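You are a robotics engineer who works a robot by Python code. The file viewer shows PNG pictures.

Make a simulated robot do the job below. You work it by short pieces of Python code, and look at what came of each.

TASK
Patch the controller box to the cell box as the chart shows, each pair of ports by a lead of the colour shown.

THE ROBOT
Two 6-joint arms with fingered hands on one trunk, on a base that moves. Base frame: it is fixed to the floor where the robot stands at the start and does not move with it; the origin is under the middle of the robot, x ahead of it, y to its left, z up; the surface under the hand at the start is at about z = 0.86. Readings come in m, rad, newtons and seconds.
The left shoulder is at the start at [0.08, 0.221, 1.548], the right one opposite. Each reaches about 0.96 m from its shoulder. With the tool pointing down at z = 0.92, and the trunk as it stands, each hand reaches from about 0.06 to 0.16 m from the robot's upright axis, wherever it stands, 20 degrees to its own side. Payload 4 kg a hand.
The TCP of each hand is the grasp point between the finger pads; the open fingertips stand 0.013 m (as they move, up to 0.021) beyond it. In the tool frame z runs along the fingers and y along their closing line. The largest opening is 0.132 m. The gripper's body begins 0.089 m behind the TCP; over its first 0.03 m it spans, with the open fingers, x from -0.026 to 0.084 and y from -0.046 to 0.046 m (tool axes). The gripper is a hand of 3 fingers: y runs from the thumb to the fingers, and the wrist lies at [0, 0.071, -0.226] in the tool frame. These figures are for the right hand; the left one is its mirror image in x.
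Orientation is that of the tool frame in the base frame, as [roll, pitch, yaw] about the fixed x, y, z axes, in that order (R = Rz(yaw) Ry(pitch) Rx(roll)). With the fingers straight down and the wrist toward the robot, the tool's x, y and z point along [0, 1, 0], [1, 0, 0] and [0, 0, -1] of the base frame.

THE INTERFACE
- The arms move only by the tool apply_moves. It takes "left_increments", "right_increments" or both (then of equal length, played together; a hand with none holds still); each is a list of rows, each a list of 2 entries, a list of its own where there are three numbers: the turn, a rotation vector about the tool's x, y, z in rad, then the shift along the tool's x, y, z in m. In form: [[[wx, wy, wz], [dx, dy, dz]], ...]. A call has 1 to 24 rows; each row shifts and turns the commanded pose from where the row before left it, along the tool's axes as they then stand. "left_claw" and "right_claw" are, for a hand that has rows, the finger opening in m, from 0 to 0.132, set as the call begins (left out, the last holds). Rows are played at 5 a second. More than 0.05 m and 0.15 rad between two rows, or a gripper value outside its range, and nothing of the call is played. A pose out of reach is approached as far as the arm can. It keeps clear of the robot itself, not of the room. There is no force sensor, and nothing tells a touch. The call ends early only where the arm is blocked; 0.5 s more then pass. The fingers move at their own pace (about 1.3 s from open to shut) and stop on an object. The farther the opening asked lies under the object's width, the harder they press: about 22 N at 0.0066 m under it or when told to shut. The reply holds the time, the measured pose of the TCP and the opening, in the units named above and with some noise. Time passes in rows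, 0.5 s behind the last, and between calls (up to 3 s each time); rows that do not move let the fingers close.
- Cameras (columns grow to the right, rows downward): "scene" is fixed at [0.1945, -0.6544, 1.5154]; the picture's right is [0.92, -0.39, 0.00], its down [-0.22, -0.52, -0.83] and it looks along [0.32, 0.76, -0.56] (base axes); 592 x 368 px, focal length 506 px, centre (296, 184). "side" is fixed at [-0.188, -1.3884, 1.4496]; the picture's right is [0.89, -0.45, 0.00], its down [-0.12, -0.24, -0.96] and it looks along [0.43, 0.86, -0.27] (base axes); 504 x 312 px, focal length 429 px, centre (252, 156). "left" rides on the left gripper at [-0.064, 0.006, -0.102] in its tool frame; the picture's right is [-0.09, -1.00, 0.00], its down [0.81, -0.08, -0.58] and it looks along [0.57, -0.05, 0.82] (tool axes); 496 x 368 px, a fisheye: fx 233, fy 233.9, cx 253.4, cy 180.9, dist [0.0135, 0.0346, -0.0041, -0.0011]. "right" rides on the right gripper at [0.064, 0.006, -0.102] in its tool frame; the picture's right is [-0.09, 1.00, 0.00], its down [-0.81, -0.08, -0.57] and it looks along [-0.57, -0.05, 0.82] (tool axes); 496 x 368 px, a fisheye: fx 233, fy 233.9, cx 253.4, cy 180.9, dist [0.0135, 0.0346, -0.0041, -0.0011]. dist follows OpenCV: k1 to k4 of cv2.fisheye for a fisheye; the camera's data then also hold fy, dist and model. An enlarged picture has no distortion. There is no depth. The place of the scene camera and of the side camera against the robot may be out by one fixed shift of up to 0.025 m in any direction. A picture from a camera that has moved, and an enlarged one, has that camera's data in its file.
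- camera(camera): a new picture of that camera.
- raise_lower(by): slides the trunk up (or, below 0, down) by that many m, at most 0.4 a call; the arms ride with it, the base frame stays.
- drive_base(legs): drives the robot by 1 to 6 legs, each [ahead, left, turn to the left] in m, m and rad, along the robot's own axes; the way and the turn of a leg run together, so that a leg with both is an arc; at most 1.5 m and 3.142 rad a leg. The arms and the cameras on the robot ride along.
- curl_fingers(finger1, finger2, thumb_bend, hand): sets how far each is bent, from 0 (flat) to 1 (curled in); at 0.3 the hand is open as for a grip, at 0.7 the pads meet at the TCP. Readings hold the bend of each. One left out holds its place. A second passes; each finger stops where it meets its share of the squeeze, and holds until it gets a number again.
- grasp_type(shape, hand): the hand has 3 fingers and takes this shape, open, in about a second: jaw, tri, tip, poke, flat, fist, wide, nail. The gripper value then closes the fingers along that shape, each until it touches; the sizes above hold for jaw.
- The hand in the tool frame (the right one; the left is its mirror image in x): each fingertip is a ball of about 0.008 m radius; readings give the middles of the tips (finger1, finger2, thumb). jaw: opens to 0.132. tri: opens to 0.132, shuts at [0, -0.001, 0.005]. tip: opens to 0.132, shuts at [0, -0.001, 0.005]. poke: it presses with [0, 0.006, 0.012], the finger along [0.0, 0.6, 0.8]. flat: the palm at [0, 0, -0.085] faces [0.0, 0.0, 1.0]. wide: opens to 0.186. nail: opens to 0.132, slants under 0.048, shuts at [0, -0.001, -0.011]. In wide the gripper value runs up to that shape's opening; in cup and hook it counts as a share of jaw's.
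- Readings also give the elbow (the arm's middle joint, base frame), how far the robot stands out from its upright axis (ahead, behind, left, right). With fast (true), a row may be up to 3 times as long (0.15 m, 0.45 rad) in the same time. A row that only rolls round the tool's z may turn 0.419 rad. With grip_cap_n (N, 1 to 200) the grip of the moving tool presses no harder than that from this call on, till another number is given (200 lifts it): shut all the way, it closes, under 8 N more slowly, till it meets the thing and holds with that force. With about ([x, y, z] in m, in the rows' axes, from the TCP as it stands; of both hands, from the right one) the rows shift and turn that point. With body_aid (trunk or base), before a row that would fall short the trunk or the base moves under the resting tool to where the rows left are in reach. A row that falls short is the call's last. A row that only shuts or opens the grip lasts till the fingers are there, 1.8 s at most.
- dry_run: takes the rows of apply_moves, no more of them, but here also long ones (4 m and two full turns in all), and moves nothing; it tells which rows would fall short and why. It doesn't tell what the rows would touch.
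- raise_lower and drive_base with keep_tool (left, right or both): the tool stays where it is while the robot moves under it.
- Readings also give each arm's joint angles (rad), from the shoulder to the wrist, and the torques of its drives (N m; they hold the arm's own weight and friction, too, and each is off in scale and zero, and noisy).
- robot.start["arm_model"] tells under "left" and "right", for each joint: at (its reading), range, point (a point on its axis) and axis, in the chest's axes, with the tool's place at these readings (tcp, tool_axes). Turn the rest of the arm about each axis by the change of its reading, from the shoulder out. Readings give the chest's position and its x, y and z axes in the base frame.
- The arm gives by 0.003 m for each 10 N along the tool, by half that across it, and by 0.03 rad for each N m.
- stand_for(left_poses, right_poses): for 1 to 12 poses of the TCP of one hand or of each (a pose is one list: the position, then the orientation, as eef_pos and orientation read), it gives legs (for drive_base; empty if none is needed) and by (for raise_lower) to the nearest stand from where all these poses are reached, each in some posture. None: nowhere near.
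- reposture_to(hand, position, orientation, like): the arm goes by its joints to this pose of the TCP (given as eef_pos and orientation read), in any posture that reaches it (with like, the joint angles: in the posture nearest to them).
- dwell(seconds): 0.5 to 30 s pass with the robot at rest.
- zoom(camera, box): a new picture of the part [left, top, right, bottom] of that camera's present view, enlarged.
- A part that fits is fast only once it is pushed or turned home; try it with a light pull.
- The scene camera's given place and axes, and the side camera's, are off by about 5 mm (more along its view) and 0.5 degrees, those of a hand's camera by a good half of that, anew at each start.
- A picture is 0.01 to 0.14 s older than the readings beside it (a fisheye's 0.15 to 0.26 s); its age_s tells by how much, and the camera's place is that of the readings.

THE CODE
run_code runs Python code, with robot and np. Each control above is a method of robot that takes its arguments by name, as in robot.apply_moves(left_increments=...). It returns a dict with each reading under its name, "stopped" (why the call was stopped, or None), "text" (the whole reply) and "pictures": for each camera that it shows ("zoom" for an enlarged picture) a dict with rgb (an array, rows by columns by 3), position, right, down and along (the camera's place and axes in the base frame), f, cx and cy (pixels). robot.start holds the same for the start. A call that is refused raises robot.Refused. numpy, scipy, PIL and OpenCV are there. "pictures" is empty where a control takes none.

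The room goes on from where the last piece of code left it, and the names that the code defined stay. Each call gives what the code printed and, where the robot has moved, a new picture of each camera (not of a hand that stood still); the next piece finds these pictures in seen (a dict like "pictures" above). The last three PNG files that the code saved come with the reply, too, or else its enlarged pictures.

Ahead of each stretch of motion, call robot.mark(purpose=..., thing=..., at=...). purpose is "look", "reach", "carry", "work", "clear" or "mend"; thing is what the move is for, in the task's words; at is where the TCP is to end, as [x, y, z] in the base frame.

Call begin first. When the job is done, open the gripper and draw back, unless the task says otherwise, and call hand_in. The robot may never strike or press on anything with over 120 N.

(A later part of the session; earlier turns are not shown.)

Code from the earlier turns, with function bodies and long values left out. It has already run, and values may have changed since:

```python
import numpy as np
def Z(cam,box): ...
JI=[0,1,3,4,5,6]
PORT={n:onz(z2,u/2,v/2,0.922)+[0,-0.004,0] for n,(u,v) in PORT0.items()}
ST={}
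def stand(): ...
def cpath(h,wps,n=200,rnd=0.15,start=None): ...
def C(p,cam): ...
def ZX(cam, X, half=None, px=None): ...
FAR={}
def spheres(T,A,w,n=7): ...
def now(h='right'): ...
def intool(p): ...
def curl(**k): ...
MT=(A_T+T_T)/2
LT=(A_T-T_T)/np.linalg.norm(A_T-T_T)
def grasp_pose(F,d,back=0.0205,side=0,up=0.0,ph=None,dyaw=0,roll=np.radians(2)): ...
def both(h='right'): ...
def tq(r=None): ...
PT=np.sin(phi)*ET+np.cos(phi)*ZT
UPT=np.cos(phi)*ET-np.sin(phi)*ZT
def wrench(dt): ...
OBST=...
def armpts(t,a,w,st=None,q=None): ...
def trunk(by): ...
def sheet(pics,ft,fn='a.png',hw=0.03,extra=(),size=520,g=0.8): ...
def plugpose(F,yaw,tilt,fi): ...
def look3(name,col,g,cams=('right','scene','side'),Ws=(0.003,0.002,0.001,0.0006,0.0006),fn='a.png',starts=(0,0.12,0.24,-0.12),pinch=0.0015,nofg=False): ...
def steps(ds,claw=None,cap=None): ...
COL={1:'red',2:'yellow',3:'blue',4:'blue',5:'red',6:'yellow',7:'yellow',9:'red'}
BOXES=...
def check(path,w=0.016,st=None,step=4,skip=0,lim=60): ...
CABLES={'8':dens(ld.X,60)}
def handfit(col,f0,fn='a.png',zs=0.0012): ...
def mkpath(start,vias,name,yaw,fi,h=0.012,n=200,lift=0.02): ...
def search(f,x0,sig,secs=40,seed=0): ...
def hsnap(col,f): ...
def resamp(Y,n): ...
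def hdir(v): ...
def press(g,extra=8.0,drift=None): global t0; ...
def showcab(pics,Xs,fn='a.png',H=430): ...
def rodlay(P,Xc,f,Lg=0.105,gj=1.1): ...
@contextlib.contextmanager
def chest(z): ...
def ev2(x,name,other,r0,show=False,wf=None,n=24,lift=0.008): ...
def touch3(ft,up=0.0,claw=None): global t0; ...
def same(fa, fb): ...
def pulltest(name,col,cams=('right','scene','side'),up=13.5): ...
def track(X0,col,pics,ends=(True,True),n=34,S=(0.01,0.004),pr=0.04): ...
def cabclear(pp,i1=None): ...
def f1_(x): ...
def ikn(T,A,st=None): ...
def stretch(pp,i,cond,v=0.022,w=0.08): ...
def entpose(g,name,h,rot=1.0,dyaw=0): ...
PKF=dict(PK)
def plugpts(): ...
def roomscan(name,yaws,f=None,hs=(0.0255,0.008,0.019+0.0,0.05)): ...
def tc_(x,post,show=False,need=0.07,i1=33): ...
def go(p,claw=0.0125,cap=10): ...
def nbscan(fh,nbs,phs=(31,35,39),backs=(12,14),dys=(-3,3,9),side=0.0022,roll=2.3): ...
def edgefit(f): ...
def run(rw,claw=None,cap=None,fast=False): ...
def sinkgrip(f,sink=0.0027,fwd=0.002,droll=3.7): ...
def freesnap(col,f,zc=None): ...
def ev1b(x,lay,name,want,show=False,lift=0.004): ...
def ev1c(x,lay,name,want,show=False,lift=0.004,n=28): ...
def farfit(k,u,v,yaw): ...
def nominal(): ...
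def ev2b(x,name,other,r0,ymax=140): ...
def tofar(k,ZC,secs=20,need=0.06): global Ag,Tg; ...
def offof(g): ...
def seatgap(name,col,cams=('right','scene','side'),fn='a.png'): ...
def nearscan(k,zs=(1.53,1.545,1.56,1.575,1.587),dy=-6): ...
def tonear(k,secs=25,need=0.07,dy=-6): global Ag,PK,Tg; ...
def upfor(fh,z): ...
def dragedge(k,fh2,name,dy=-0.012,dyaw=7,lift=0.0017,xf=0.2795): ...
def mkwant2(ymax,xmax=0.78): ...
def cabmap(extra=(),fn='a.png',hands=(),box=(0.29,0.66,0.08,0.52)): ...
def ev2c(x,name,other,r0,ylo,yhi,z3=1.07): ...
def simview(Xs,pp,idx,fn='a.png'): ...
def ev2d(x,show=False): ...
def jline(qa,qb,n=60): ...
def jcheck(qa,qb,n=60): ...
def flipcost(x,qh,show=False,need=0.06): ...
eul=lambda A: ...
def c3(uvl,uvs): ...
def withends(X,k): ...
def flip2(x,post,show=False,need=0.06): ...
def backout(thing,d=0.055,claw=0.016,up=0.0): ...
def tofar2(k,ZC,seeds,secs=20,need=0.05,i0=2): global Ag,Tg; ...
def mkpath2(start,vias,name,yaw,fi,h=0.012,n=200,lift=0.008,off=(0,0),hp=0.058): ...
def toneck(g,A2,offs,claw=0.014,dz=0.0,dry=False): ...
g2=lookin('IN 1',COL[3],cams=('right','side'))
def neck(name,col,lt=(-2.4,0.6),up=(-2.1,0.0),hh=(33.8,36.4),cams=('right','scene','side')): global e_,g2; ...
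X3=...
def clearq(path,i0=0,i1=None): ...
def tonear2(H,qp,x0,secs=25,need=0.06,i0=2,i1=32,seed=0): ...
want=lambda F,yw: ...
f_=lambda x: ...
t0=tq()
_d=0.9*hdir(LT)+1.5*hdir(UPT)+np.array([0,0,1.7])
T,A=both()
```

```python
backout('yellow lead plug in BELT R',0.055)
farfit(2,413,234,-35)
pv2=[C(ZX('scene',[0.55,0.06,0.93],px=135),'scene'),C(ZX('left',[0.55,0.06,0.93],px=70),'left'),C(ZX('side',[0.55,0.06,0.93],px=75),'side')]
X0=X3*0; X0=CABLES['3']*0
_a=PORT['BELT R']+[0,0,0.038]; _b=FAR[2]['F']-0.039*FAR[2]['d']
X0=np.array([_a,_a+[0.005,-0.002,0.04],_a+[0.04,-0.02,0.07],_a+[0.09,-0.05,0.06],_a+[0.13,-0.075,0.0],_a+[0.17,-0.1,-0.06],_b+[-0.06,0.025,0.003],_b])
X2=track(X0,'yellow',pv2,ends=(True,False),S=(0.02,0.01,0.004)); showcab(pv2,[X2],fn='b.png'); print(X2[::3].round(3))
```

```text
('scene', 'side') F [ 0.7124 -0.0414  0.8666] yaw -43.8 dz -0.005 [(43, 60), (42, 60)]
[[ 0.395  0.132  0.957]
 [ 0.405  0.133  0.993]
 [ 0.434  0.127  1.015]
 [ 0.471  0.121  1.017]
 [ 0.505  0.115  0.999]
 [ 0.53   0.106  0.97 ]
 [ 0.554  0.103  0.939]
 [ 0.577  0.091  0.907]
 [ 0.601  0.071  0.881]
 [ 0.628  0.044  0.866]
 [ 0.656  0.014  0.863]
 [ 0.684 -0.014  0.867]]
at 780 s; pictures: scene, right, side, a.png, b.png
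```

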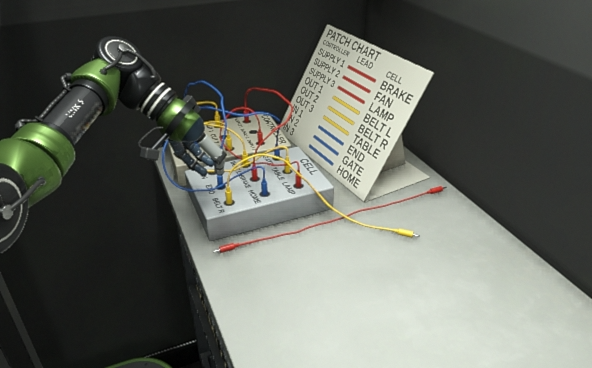

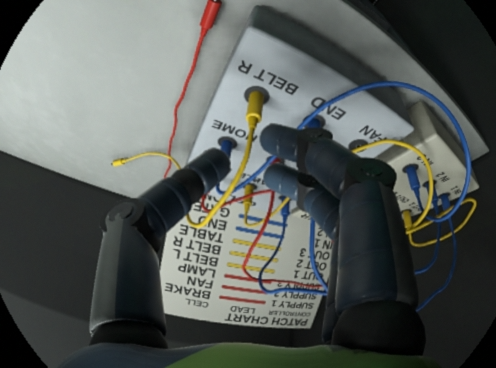

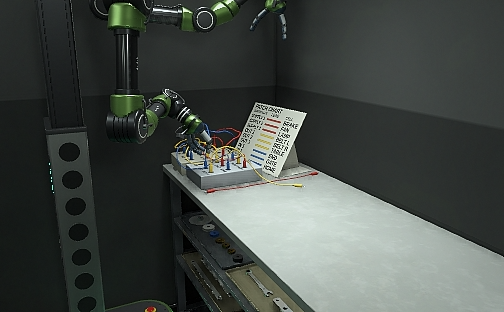

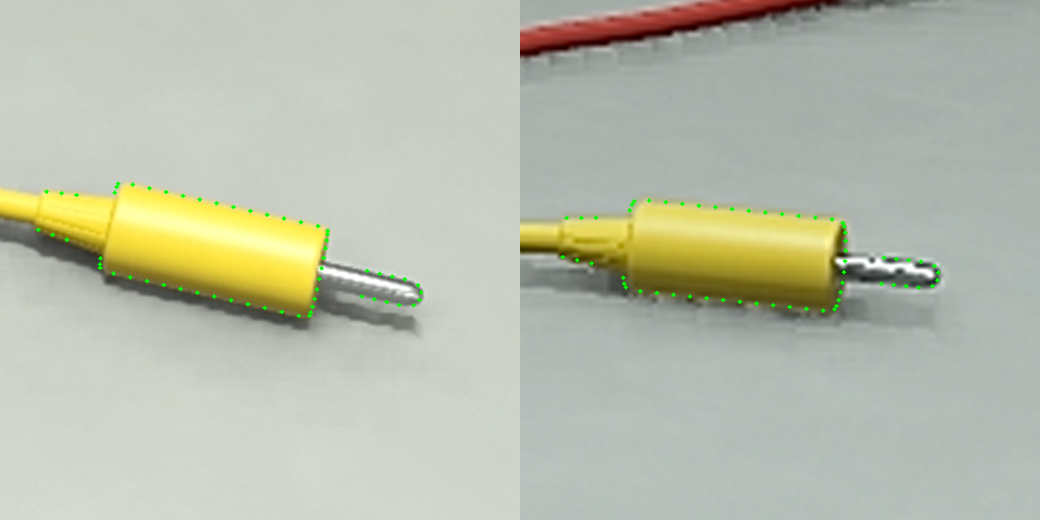

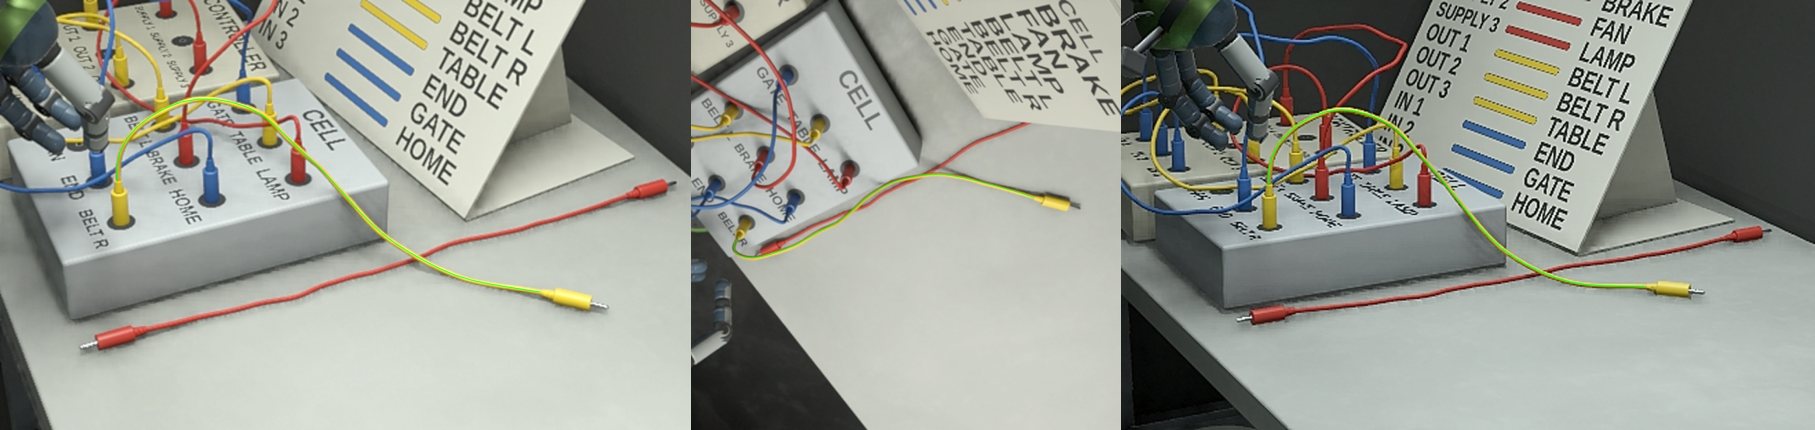

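```python
ZC=1.45
Tg,Ag=grasp_pose(FAR[2]['F'],FAR[2]['d'],**PKF); start=(Tg+[0,0,0.012],Ag)
fi=dict(F=MT+0.0165*PT-0.003*UPT-0.001*LT,d=(PT+0.08*UPT-0.05*LT)/np.linalg.norm(PT+0.08*UPT-0.05*LT))
r0=rodlay(PORT['BELT R'],X2[1:-1],dict(F=start[0]+start[1]@fi['F'],d=start[1]@fi['d']))
with chest(ZC):
    x0=np.r_[0.68,-0.05,0.915,120,64,138, 0.58,0.10,1.12,120,30,180, 0.52,0.28,1.12,146,30,230, 0.475,0.39,1.05,152,12,245, 150]
    Xs=ev2(x0,'OUT 2','BELT R',r0,show=True)
    pp=mkpath(start,x0[:-1].reshape(-1,6),'OUT 2',x0[-1],fi,n=24,lift=0.008); simview(Xs,pp,[0,4,8,12,16,20,24])
    for yw in (145,150,155):
      for off in ((0,0),(0,0.012),(-0.006,0.016)):
        o=[]
        for h in (0.085,0.07,0.055,0.04,0.0255):
            t,a=plugpose(PORT['OUT 2']+[off[0],off[1],h],yw,0,fi); P_,R_,N_=spheres(t,a,0.010,7); s=''
            for k in '9','6','5','3','4':
                c=np.linalg.norm(P_[:,None]-resamp(CABLES[k],120)[None],axis=2).min(1)-R_-0.002
                if c.min()<0.004: s+='%s:%d%s '%(k,c.min()*1e3,N_[c.argmin()])
            o.append(s or '-')
        print(yw,off,' | '.join(o))
cabmap(extra=[('2',Xs[-1][1:-1])],hands=[plugpose(PORT['OUT 2']+[0,0,0.008],150,0,fi)],fn='b.png')
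```

```text
cost 40.9 pen 0.0 touch 14.3 low 0.0 rows 21
 Mp [10 19 23 23 21 12  2  0 35 13  4  3  4  5  5  6  6  7  9  9  9  9  8  5  3]
 My [ -1   1   4   6  11  18  22  18 -10 -10  -1   5   8   9   8   8   8   8   7   7   8   7   6   4   2]
 cl [18 38 40 41 42 44 42 43 37 35 38 40 41 41 41 41 41 41 41 42 42 42 41 41 33]
 Tw [  0   4  11  21  37  68 110 133  47  -6 -15  -4   9  22  36  50  64  77  87  98 109 117 126 136 143]
 un [ 1  0  0  3 12 22 30 38 96  0  0  0  0  0  0  0  0  0  0  0  0  0  0 10 17]
[[  0.68  -0.05   0.92 120.    64.   138.  ]
 [  0.58   0.1    1.12 120.    30.   180.  ]
 [  0.52   0.28   1.12 146.    30.   230.  ]
 [  0.48   0.39   1.05 152.    12.   245.  ]] 150.0 arch twist 145 {'FAN': (5, 170), 'END': (8, 145)}
145 (0, 0) - | 9:-5B0  | 9:-2B0 5:-4cam  | 9:-3A0 5:-12cam  | 9:-7A0 5:-2cam 
145 (0, 0.012) - | 9:0B0  | 9:-7B0 5:0cam  | 9:0A0 5:-8cam  | 9:-8A1 5:-2cam 
145 (-0.006, 0.016) - | 9:3B0  | 9:-7B1 5:-1cam  | 9:-2B1 5:-12cam  | 9:-4A1 5:-5cam 
150 (0, 0) - | 9:-5B0  | 9:-2B0 5:0cam  | 9:-4A0 5:-6cam  | 9:-6A0 5:0cam 
150 (0, 0.012) - | 9:0B0  | 9:-7B1  | 9:-2A0 5:-1cam  | 9:-8A1 5:1cam 
150 (-0.006, 0.016) - | 9:3B1  | 9:-8B1 5:3cam  | 9:-2B1 5:-5cam  | 9:-6A1 5:-2cam 
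155 (0, 0) - | 9:-5B0  | 9:-2B0  | 9:-5A0 5:0cam  | 9:-4A0 5:2ball 
155 (0, 0.012) - | 9:0B1  | 9:-9B1  | 9:-4A0  | 9:-8B2 5:2ball 
155 (-0.006, 0.016) - | 9:2B1  | 9:-8B1  | 9:-4B1 5:0cam  | 9:-8A1 5:1cam
at 780 s; pictures: a.png, b.png
```

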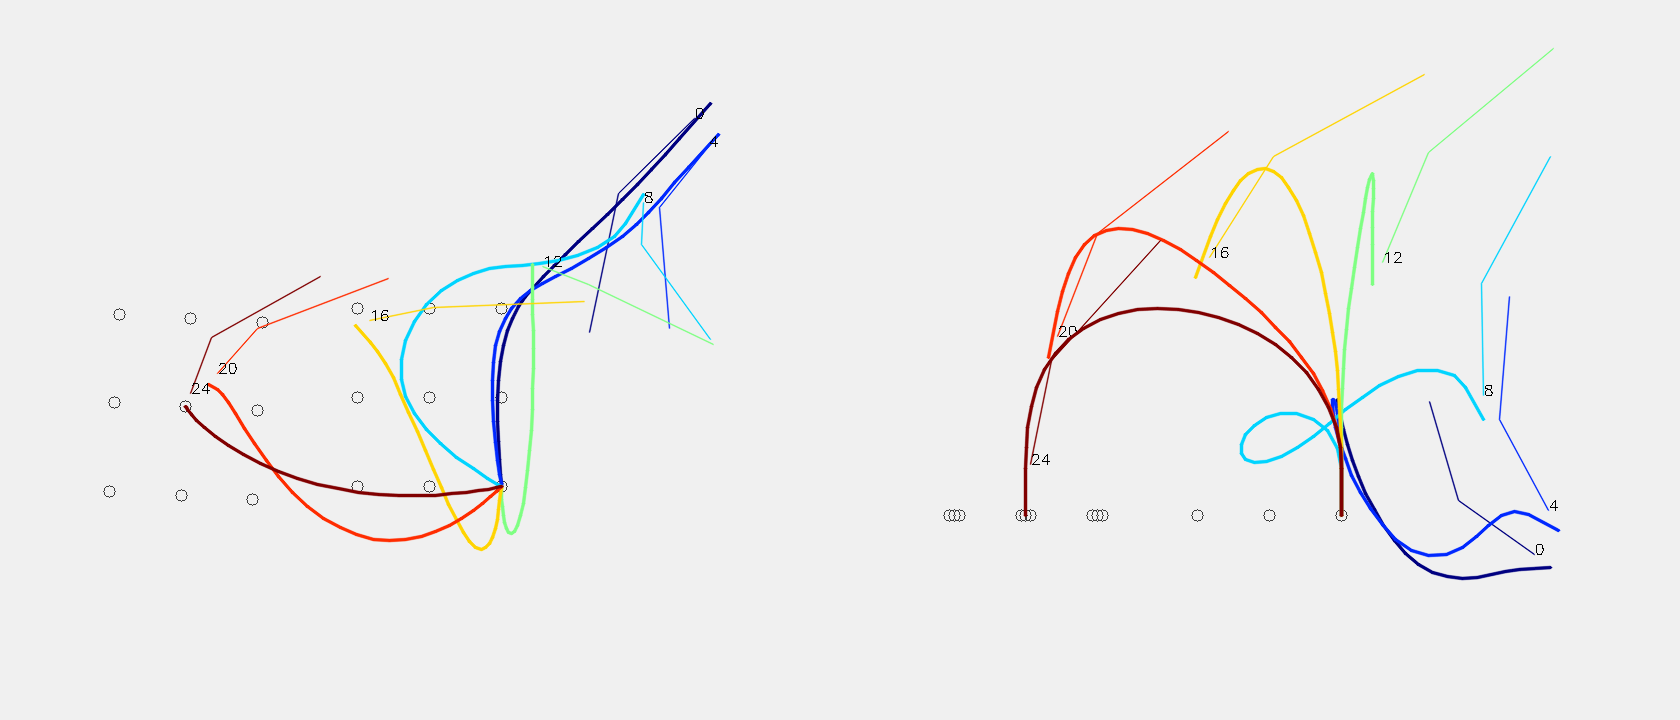

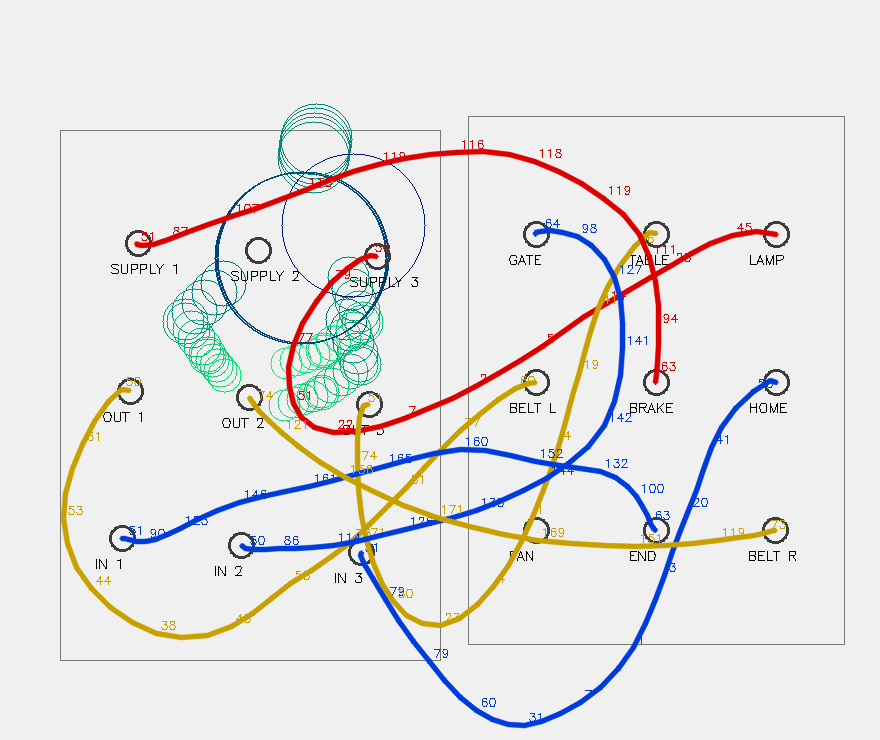

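```python
ZC=1.445
sg_=np.r_[np.tile([0.012,0.012,0.008,6,5,8],4),1.0]
with chest(ZC):
    x0=np.r_[0.715,-0.075,0.95,118,62,135, 0.62,0.07,1.13,125,36,172, 0.52,0.28,1.12,146,30,230, 0.475,0.40,1.05,155,12,245, 155]
    f_=lambda x:ev2c(x,'OUT 2','BELT R',r0,153,157,z3=1.11)+300*max(0,1.045-x[20])+300*max(0,0.395-x[19])+max(0,x[22]-15)+0.3*max(0,x[23]-262)+0.3*max(0,x[15]-158)+300*max(0,x[18]-0.49,0.46-x[18])
    x2=search(f_,x0,sg_,secs=120); Xs=ev2(x2,'OUT 2','BELT R',r0,show=True)
    pp=mkpath2(start,x2[:-1].reshape(-1,6),'OUT 2',x2[-1],fi,off=(0,0.012)); print(check(pp,lim=70)); print(cabclear(pp)[::10].round(0))
    simview(Xs,mkpath(start,x2[:-1].reshape(-1,6),'OUT 2',x2[-1],fi,n=24,lift=0.008),[0,3,6,9,12,16,20,24])
```

```text
evals 374 cost 19.0
cost 19.0 pen 0.0 touch 2.9 low 0.0 rows 22
 Mp [10 11 12 13 13 13 12  9  6  4  4  5  5  4  3  2  1  1  2  4  6  7  7  5  2]
 My [-1 -2 -8 -9 -9 -9 -9 -9 -4  4  8  9 11 11 10 10  9  9  8  8  9  8  6  3  2]
 cl [18 37 36 35 35 35 35 35 36 39 41 41 42 42 42 41 41 41 40 41 42 42 41 40 35]
 Tw [  0  10  10  -1 -16 -28 -34 -39 -50 -50 -32 -14   3  17  32  48  66  83  98 109 116 121 125 132 138]
 un [ 1 19 17  0  0  0  0  0  0  0  0  0  0  0  0  0  0  0  0  0  0  0  0  8 16]
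[[  0.72  -0.1    0.94 158.57  57.78 151.79]
 [  0.65   0.09   1.14 131.42  39.07 184.44]
 [  0.52   0.3    1.11 152.62  35.67 248.96]
 [  0.47   0.4    1.06 152.38  13.13 261.57]] 155.0 arch twist 140 {'FAN': (1, 171), 'END': (6, 147)}
margin (0.33, 80, 5) body 0.22 dq 0.12 rows 23 qend [-0.61  0.69  0.9   0.94 -1.44  2.32] {'cell': (9, 'ball', 0), 'ctrl': (21, 'B0', 199), 'chart': (54, 'T2', 0), 'table': (11, 'T0', 0), 'left': (62, 'T2', 192), 'face': (50, 'T2', 0), 'leftarm': (63, 'wrist', 176), 'cab8': (44, 'wrist', 0), 'cab9': (-6, 'B1', 192), 'cab7': (14, 'A1', 199), 'cab6': (34, 'T1', 199), 'cab5': (4, 'cam', 196), 'cab4': (51, 'fore', 199), 'cab3': (48, 'A1', 176)}
[ 36.  81. 118. 150. 183. 207. 203. 202. 199. 193. 179. 141.  98.  70.  68.  66.  57.  51.  35.   0.]
at 780 s; pictures: a.png
```

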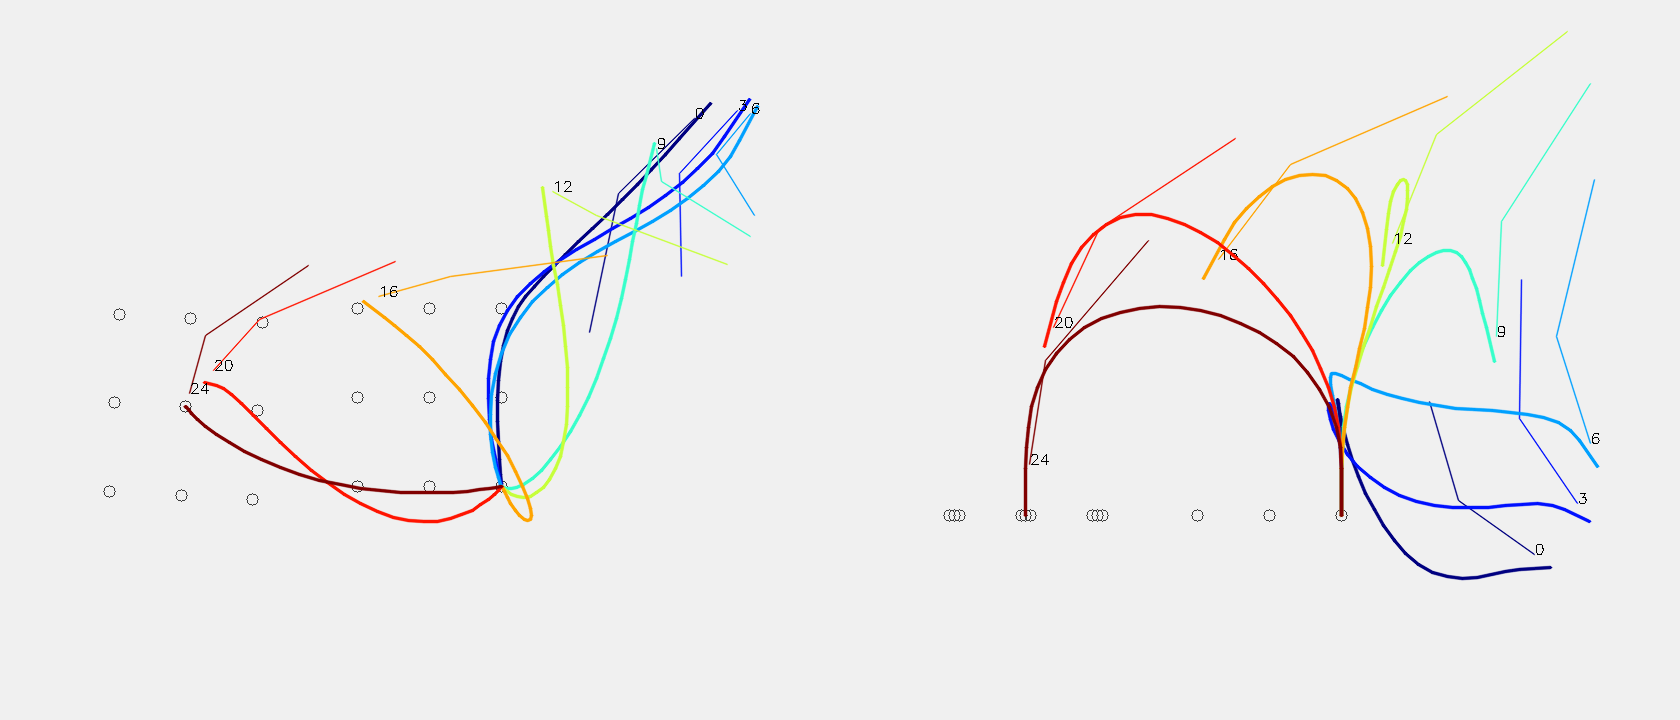

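```python
print(BOXES)
with chest(ZC):
    for ph in (27,30):
        for dy in (0,4,8):
            _T,_A=grasp_pose(FAR[2]['F']+[0,0.003,0],FAR[2]['d'],**dict(PKF,dyaw=np.radians(dy),ph=np.radians(ph))); q=ikn(_T,_A); P_,R_,N_=armpts(_T,_A,0.014,None,q); lo,hi=OBST['cell']
            c=np.linalg.norm(np.maximum(np.maximum(np.array(lo)-P_,P_-hi),0),axis=1)-R_; c2=np.linalg.norm(P_[:,None]-X2[None],axis=2).min(1)-R_; c2[np.array([n[0] in 'ABT' for n in N_])]=9
            print(ph,dy,'cell %.0f %s'%(c.min()*1e3,N_[c.argmin()]),P_[c.argmin()].round(3),R_[c.argmin()],'own cable %.0f %s'%(c2.min()*1e3,N_[c2.argmin()]),q[JI].round(2))
```

```text
[(array([0.338, 0.098, 0.8  ]), array([0.602, 0.286, 0.92 ])), (array([0.33, 0.3 , 0.8 ]), array([0.595, 0.49 , 0.92 ]))]
27 0 cell 2 ball [0.623 0.053 0.933] 0.043 own cable -7 wrist [-0.26  0.24  1.18 -0.41 -0.52  2.1 ]
27 4 cell 6 ball [0.617 0.048 0.932] 0.043 own cable 5 fore [-0.24  0.21  1.22 -0.26 -0.49  1.92]
27 8 cell 11 ball [0.612 0.042 0.932] 0.043 own cable 17 ball [-0.21  0.19  1.25 -0.1  -0.48  1.72]
30 0 cell 7 ball [0.625 0.051 0.938] 0.043 own cable 3 wrist [-0.25  0.25  1.21 -0.3  -0.56  2.02]
30 4 cell 11 ball [0.62  0.045 0.938] 0.043 own cable 13 fore [-0.22  0.22  1.24 -0.16 -0.54  1.85]
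30 8 cell 15 ball [0.615 0.04  0.938] 0.043 own cable 24 ball [-0.2   0.2   1.27 -0.02 -0.54  1.67]
at 780 s; pictures: none, as the robot has not moved
```

```python
PKF0=dict(PKF); PKF=dict(PKF0,dyaw=np.radians(5),ph=np.radians(28))
CABLES['2']=X2
p=tofar2(2,ZC,[(0.39,0.04,1.07,0.15),(0.55,-0.04,1.08,0.55)],secs=25,need=0.055)
```

```text
evals 1257 cost 32.8
len 0.41 rot 3.83 clear 0.055
0 [0.366 0.123 1.014] z [ 0.42  0.08 -0.91] W [0.24 0.16 1.21]
33 [0.424 0.115 1.054] z [ 0.38  0.24 -0.89] W [0.32 0.13 1.26]
66 [0.46  0.096 1.064] z [ 0.38  0.39 -0.84] W [0.36 0.07 1.28]
99 [0.548 0.072 1.038] z [ 0.71  0.45 -0.54] W [0.4  0.01 1.21]
132 [0.611 0.027 1.02 ] z [ 0.94  0.12 -0.32] W [0.42 0.01 1.16]
165 [ 0.661 -0.022  1.018] z [ 0.92 -0.33 -0.23] W [0.46 0.02 1.13]
199 [ 0.701 -0.029  1.004] z [ 0.67 -0.57 -0.47] W [0.52 0.04 1.13]
margin (0.3, 0, 5) body 0.06 dq 0.12 rows 29 qend [-0.22  0.2   1.31 -0.16 -0.56  1.81] {'cab3': (53, 'A0', 8), 'cab2': (29, 'T0', 16)}
at 780 s; pictures: none, as the robot has not moved
```

```python
robot.mark(purpose='reach',thing='yellow lead: far plug',at=Tg.tolist())
go(p); T,A=both(); trunk(Tg[2]+0.018-T[2]); print(ST['right_eef_pos'],stand())
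PK=PKF; fh=handfit(COL[2],FAR[2])
```

```text
23 rows fast True [0.7018, -0.0292, 1.0032] [ 0.7011 -0.029   1.0041] (0.0054, 0.1647, 0.002, 1.5547)
[0.7013, -0.0317, 0.8952] (0.0044, 0.1643, 0.002, 1.4465)
plug [ 0.7113 -0.0376  0.8641] yaw -44.1 [(39, 50)] rel [ 12.46  -0.78 -21.82]
at 787 s; pictures: scene, right, left, side, a.png
```

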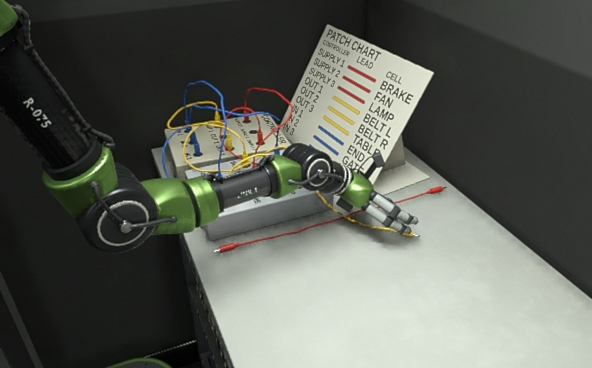

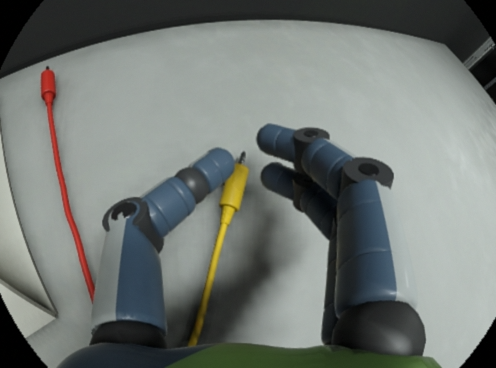

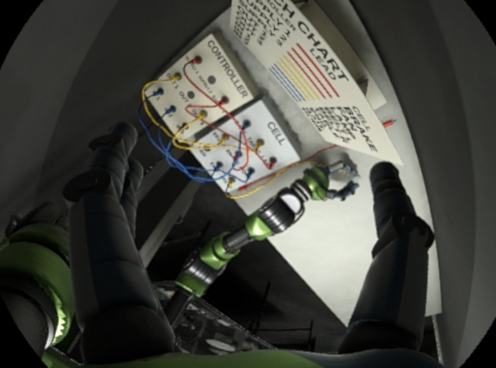

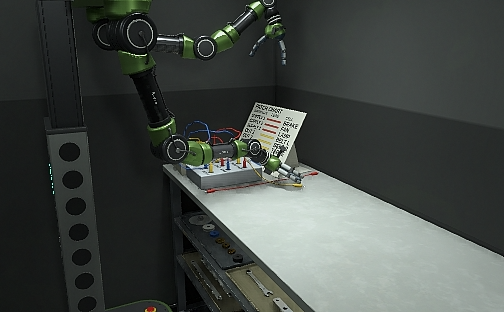

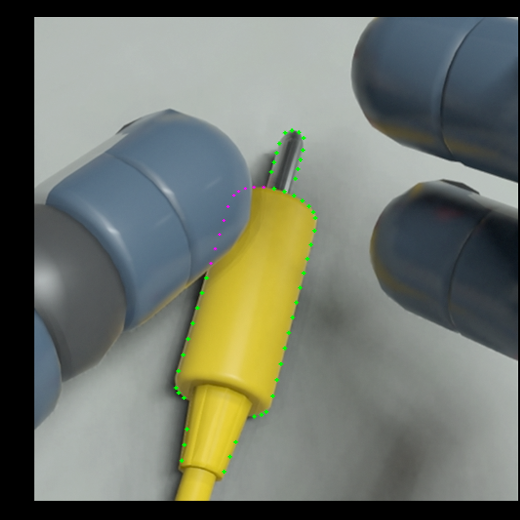

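```python
touch3(fh,up=-0.0003)
fh2=handfit(COL[2],fh)
```

```text
force [1.5 0.1 2.5] z 0.8764 cmd 0.8733 tips [[0.0, 15.5, 0.2], [-0.1, -14.8, 0.2]]
plug [ 0.7123 -0.0364  0.866 ] yaw -44.2 [(28, 37)] rel [15.78  2.13 -2.04]
at 789 s; pictures: scene, right, side, a.png
```

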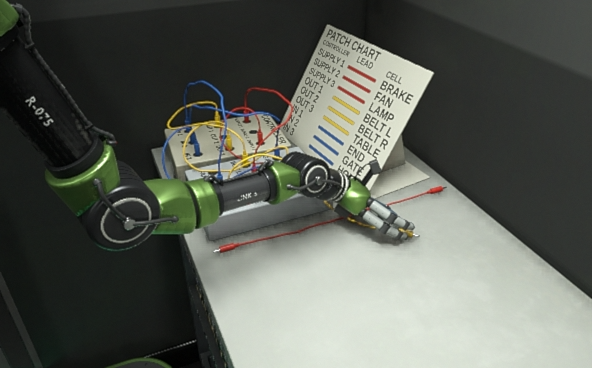

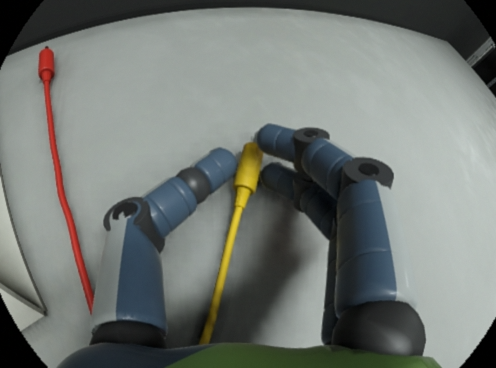

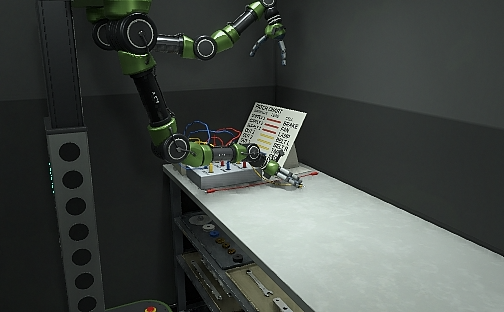

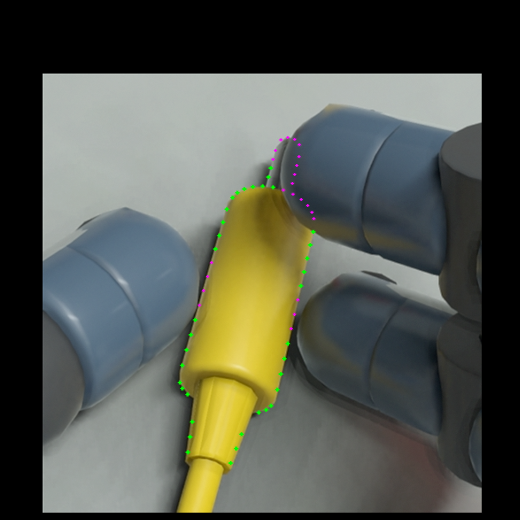

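```python
curl(finger2=0.705,thumb_bend=0.69)
tn,an=now(); f1=hsnap(COL[2],dict(F=an.T@(fh2['F']-tn),d=an.T@fh2['d'])); print(wrench(tq()-t0).round(1),ST['right_eef_pos'])
robot.mark(purpose='carry',thing='yellow lead: far plug to OUT 2',at=(PORT['OUT 2']+[0,0,0.04]).tolist())
steps([(0,0,z) for z in (1.3,0.9,0.9,1.1,2,3,4)])
f2=hsnap(COL[2],f1); same(f1,f2); print(ST['right_eef_pos']); sheet([intool(f2['pics'][0])],f2,'a.png')
```

```text
bend [0.66, 0.68, 0.67] tips rel [[9.19, 5.16, 20.22], [0.51, 12.38, -0.76], [-0.93, -13.61, 0.45]] w 0.015
t 790.6 F [16.1  0.3 -2.3] lat/up [ 3.4 -0.5] off [0.1 2. ] [(27, 36)] [0.66, 0.68, 0.67] [[0.5, 12.4, -0.8], [-0.9, -13.6, 0.4]]
[-0.1 -1.6  4.4] [0.6998, -0.025, 0.8762]
t 793.1 F [15.7  0.8 -2.7] lat/up [ 6.7 -0.6] off [0.3 1.5] [(24, 31)] [0.66, 0.69, 0.69] [[0.7, 10.9, -2.5], [1.4, -12.1, 0.4]]
moved in view: face [0.3 0.6] tail [-1.2  0.1]
[0.6998, -0.0251, 0.8874]
at 793 s; pictures: scene, right, side, a.png
```

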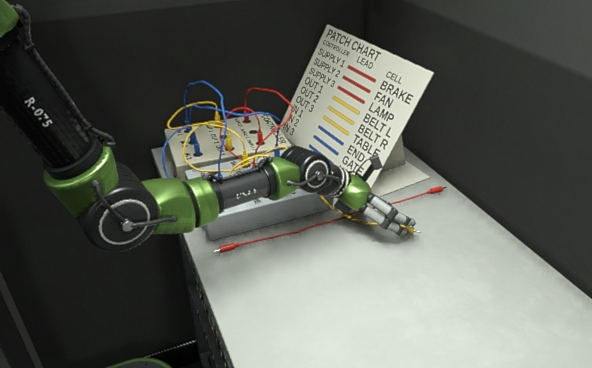

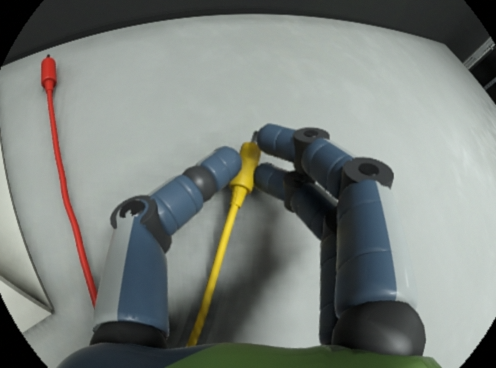

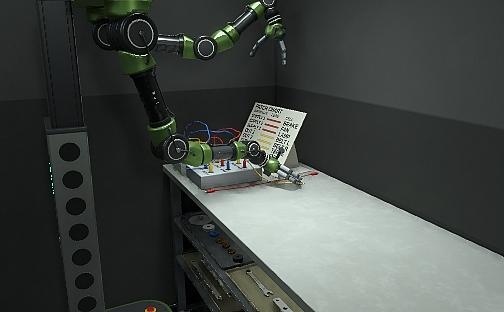

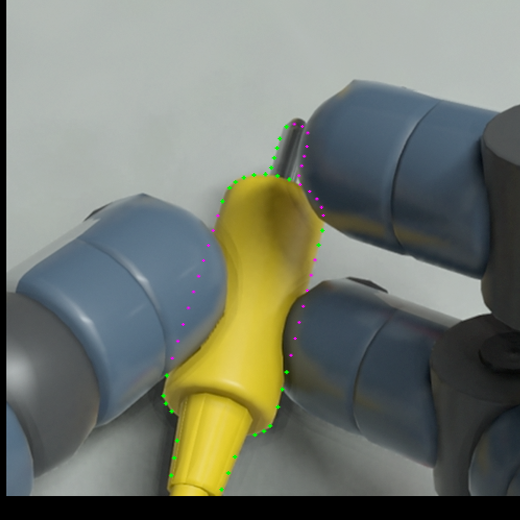

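```python
CABLES.pop('2'); fi=dict(F=f2['F'],d=f2['d']); start=both()
r0=rodlay(PORT['BELT R'],X2[1:-1],dict(F=start[0]+start[1]@fi['F'],d=start[1]@fi['d']))
x2=search(f_,x2,sg_*0.7,secs=90,seed=4); Xs=ev2(x2,'OUT 2','BELT R',r0,show=True)
pp=mkpath2(start,x2[:-1].reshape(-1,6),'OUT 2',x2[-1],fi,off=(0,0.012)); print(check(pp,lim=70)); print(cabclear(pp)[::10].round(0))
roomscan('OUT 2',(150,155,160,165),fi)
simview(Xs,mkpath(start,x2[:-1].reshape(-1,6),'OUT 2',x2[-1],fi,n=24,lift=0.008),[0,3,6,9,12,16,20,24])
```

```text
evals 280 cost 18.5
cost 18.5 pen 0.0 touch 2.4 low 0.0 rows 22
 Mp [14 13 13 13 13 12  9  4  1  1  2  4  5  4  3  1  0 -1  0  3  6  7  7  6  3]
 My [ 0  0 -6 -6 -4 -3 -3  3  9 10 10 10 11 12 11 11 10  9  8  7  7  6  5  3  2]
 cl [25 28 26 26 26 27 27 29 28 29 31 32 32 33 32 30 27 25 27 31 32 32 31 31 24]
 Tw [  0  18  20   7  -8 -20 -29 -51 -51 -34 -16   1  16  30  46  63  80  95 108 117 123 126 131 139 146]
 un [ 0 16  8  0  0  0  0  0  0  0  0  0  0  0  0  0  0  0  0  0  0  0  0 10 17]
[[  0.74  -0.09   0.92 144.61  57.93 159.87]
 [  0.63   0.09   1.14 127.68  34.88 187.11]
 [  0.54   0.29   1.12 148.97  38.68 247.81]
 [  0.48   0.4    1.05 158.09  14.82 260.9 ]] 155.0 arch twist 148 {'FAN': (6, 169), 'END': (8, 145)}
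margin (0.5, 84, 5) body 0.21 dq 0.15 rows 23 qend [-0.61  0.55  1.15  0.96 -1.39  2.26] {'cell': (11, 'ball', 0), 'ctrl': (21, 'B0', 199), 'chart': (53, 'T2', 0), 'table': (11, 'T0', 0), 'left': (68, 'T2', 192), 'face': (50, 'T2', 0), 'cab8': (52, 'fore', 0), 'cab9': (-5, 'B1', 192), 'cab7': (9, 'A1', 199), 'cab6': (36, 'T0', 196), 'cab5': (-11, 'cam', 199), 'cab4': (38, 'fore', 199), 'cab3': (44, 'fore', 199)}
[ 48.  88. 125. 161. 198. 211. 200. 197. 188. 182. 171. 137.  97.  71.  63.  58.  59.  43.  25.  -3.]
150 m0.62 {'9': (-6, 'A0'), '7': (0, 'A1'), '5': (-19, 'cam'), 'plug': (3, 'A1')}
155 m0.58 {'9': (-5, 'A0'), '7': (4, 'A1'), '5': (-14, 'cam'), 'plug': (4, 'A1')}
160 m0.52 {'9': (-3, 'A0'), '7': (8, 'A1'), '5': (-9, 'cam'), 'plug': (7, 'A1')}
165 m0.47 {'9': (-7, 'B2'), '7': (12, 'A1'), '5': (-4, 'cam'), 'plug': (10, 'A1')}
at 793 s; pictures: a.png
```

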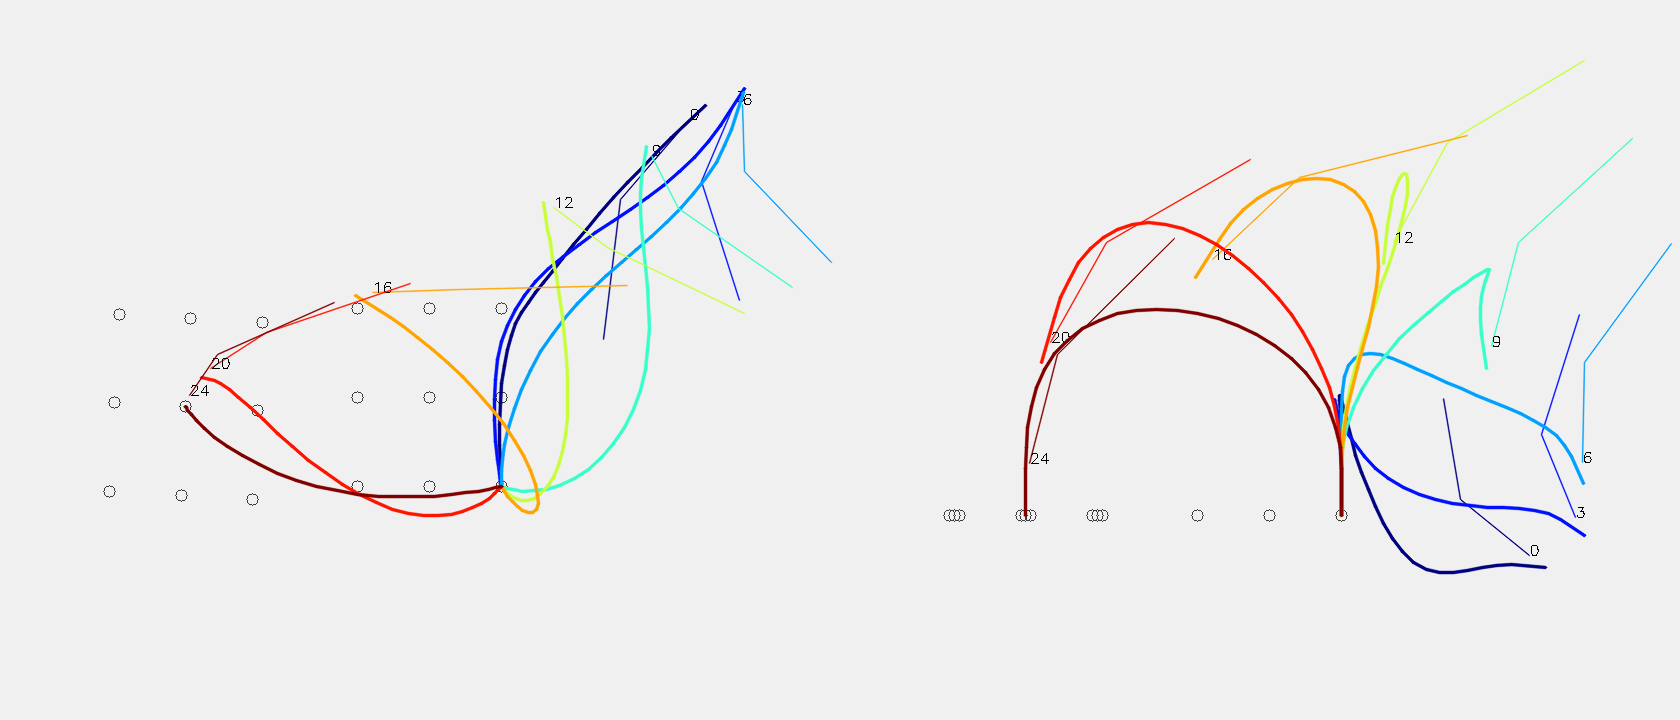

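```python
robot.mark(purpose='carry',thing='yellow lead: far plug to OUT 2',at=pp[-1][0].tolist())
j=stretch(pp,0,lambda T:np.arange(len(T))>=105,v=0.027,w=0.085)
f3=hsnap(COL[2],f2); same(f2,f3)
```

```text
at 105 [0.6231, 0.0903, 1.1558] 21 rows
t 797.9 F [15.2  0.2 -3.2] lat/up [ 6.3 -4.5] off [0.7 1.1] [(26, 33)] [0.66, 0.69, 0.69] [[0.7, 10.9, -2.5], [1.4, -12.1, 0.4]]
moved in view: face [-0.7  0.5] tail [-0.  -0.3]
at 798 s; pictures: scene, right, side, 3448_zoom.png
```

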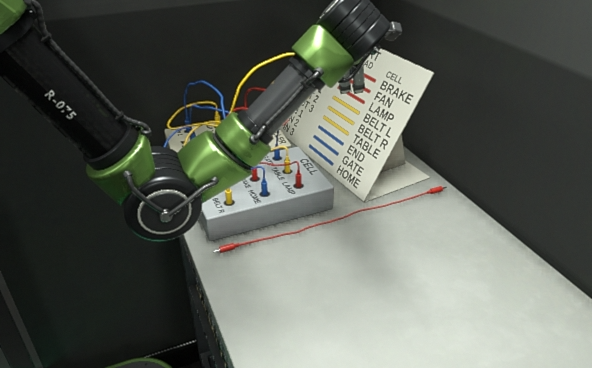

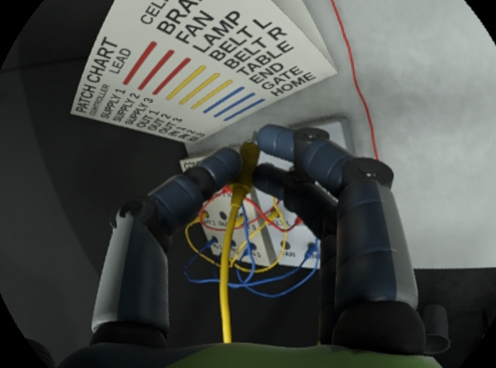

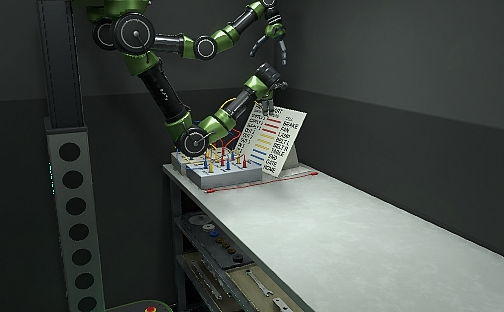

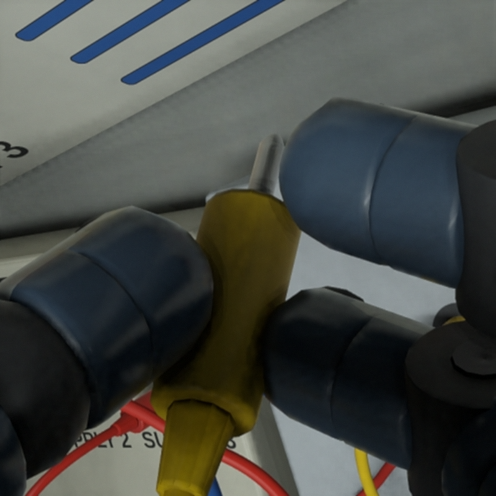

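```python
j=stretch(pp,j,lambda T:np.arange(len(T))>=178,v=0.026,w=0.08)
f4=hsnap(COL[2],f3); same(f3,f4)
_z=Z('side',[150,70,290,190])
```

```text
at 178 [0.4853, 0.3913, 1.0516] 16 rows
t 801.8 F [16.7  0.5 -4.1] lat/up [4.9 1.6] off [0.3 3.5] [(25, 34)] [0.66, 0.69, 0.69] [[0.7, 10.9, -2.5], [1.4, -12.1, 0.4]]
moved in view: face [ 0.1 -0.5] tail [-0.   0.7]
at 802 s; pictures: scene, right, side, 3453_zoom.png, 3454_zoom.png
```

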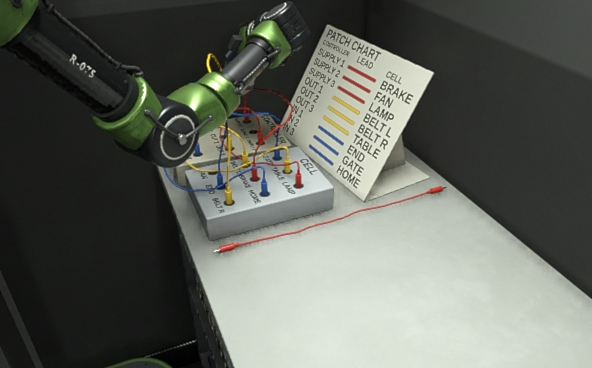

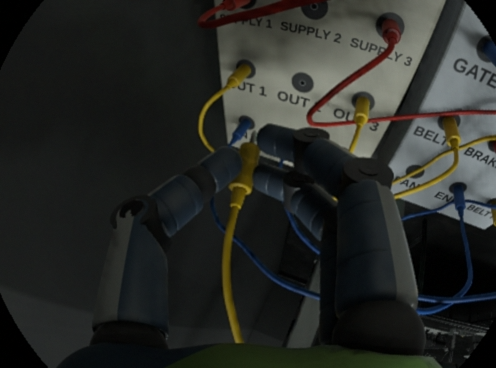

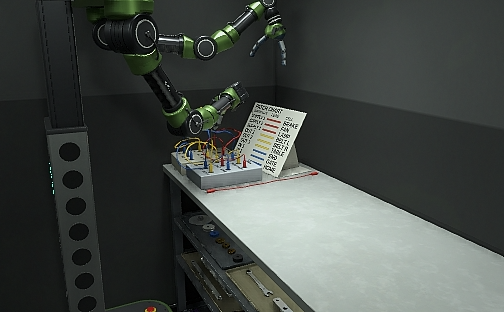

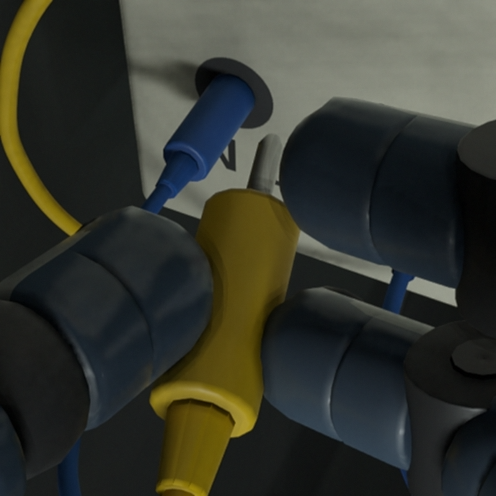

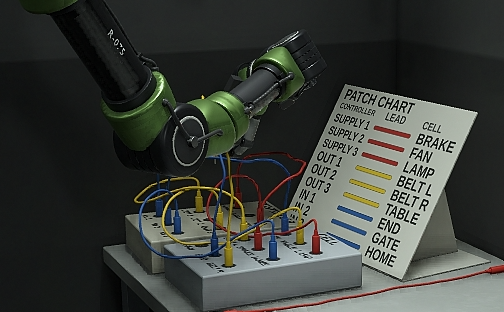

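```python
_d=f4['d']+0.03*UPT; fi=dict(F=f4['F'],d=_d/np.linalg.norm(_d)); start=both(); P_=PORT['OUT 2']
for yw in (158,163):
    pp=cpath('right',[plugpose(P_+[0.0,0.016,0.082],yw,0,fi),plugpose(P_+[0,0.014,0.036],yw,0,fi),plugpose(P_+[0,0,0.0255],yw,0,fi)],start=start,n=100,rnd=0.03); print(yw,check(pp,lim=40))
    print('   ',check([plugpose(P_+[0,0,h],yw,0,fi) for h in (0.0255,0.005,0.005)],step=1,lim=40))
cabmap(hands=[plugpose(P_+[0,0.014,0.045],163,0,fi)],box=(0.36,0.62,0.26,0.52))
```

```text
158 margin (0.51, 56, 5) body 0.29 dq 0.03 rows 5 qend [-0.59  0.62  1.01  1.02 -1.45  2.21] {'ctrl': (21, 'B0', 99), 'cab9': (-6, 'A0', 84), 'cab7': (12, 'A1', 99), 'cab6': (29, 'T0', 88), 'cab5': (-1, 'cam', 99), 'cab4': (39, 'fore', 99)}
    margin (0.56, 0, 5) body 0.31 dq 0.07 rows 1 qend [-0.59  0.63  0.94  1.02 -1.41  2.16] {'ctrl': (0, 'B0', 1), 'cab9': (0, 'B2', 2), 'cab7': (12, 'A1', 0), 'cab6': (32, 'T1', 2), 'cab5': (-1, 'cam', 0), 'cab4': (25, 'fore', 1)}
163 margin (0.46, 56, 5) body 0.29 dq 0.03 rows 5 qend [-0.59  0.68  0.91  1.03 -1.5   2.13] {'ctrl': (21, 'B0', 99), 'cab9': (-6, 'B2', 84), 'cab7': (15, 'A1', 99), 'cab6': (27, 'T0', 88), 'cab5': (4, 'cam', 99)}
    margin (0.48, 1, 5) body 0.32 dq 0.08 rows 1 qend [-0.59  0.69  0.83  1.03 -1.46  2.08] {'ctrl': (0, 'B0', 1), 'cab9': (-4, 'B2', 2), 'cab7': (15, 'A1', 0), 'cab6': (30, 'T1', 2), 'cab5': (-4, 'ball', 2), 'cab4': (33, 'fore', 1)}
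at 802 s; pictures: a.png
```

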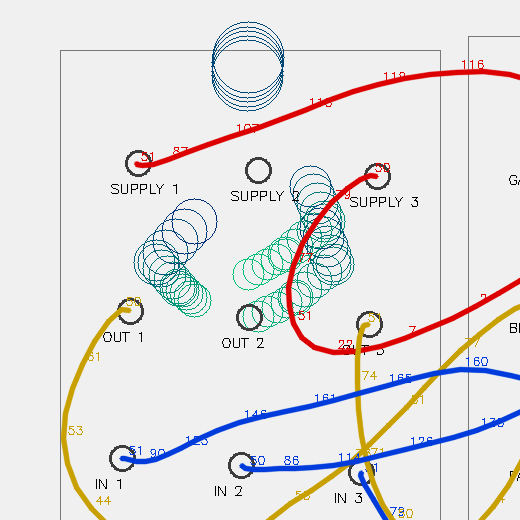

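```python
yw=160
pp=cpath('right',[plugpose(P_+[0.0,0.016,0.082],yw,0,fi),plugpose(P_+[0,0.015,0.034],yw,0,fi),plugpose(P_+[0,0,0.0255],yw,0,fi)],start=start,n=100,rnd=0.03)
t0=tq(); j=stretch(pp,0,lambda T:np.arange(len(T))>=99,v=0.016,w=0.07)
f5=hsnap(COL[2],f4); same(f4,f5)
g=look3('OUT 2',COL[2],f5,cams=('right','side'))
```

```text
at 99 [0.4709, 0.3912, 0.9633] 9 rows
t 805.2 F [16.3  0.  -4.3] lat/up [ 4.6 -1.5] off [0.6 2.9] [(28, 38)] [0.66, 0.69, 0.69] [[0.7, 10.9, -2.5], [1.4, -12.1, 0.4]]
moved in view: face [-0.5  0.3] tail [ 0.1 -0.2]
right 6 discs [ 2.2 -1.3  1.3 -3.  -2.   2.9] rms 0.57
scores [np.float32(55.9), np.float32(55.9), np.float32(56.0), np.float32(56.0)]
OUT 2 tip-port [-1.21 -1.97 10.  ] lean deg [-1.2  1.2] [(20, 33), (30, 42)] sd [0.07 0.03 0.05] | in hand [16.79  0.25 -4.51] [4.3 1.9] pinch over face 15.7 off [0.3 4. ] hand-read [ 0.4 -1.7 -1.7]
at 806 s; pictures: scene, right, side, a.png
```

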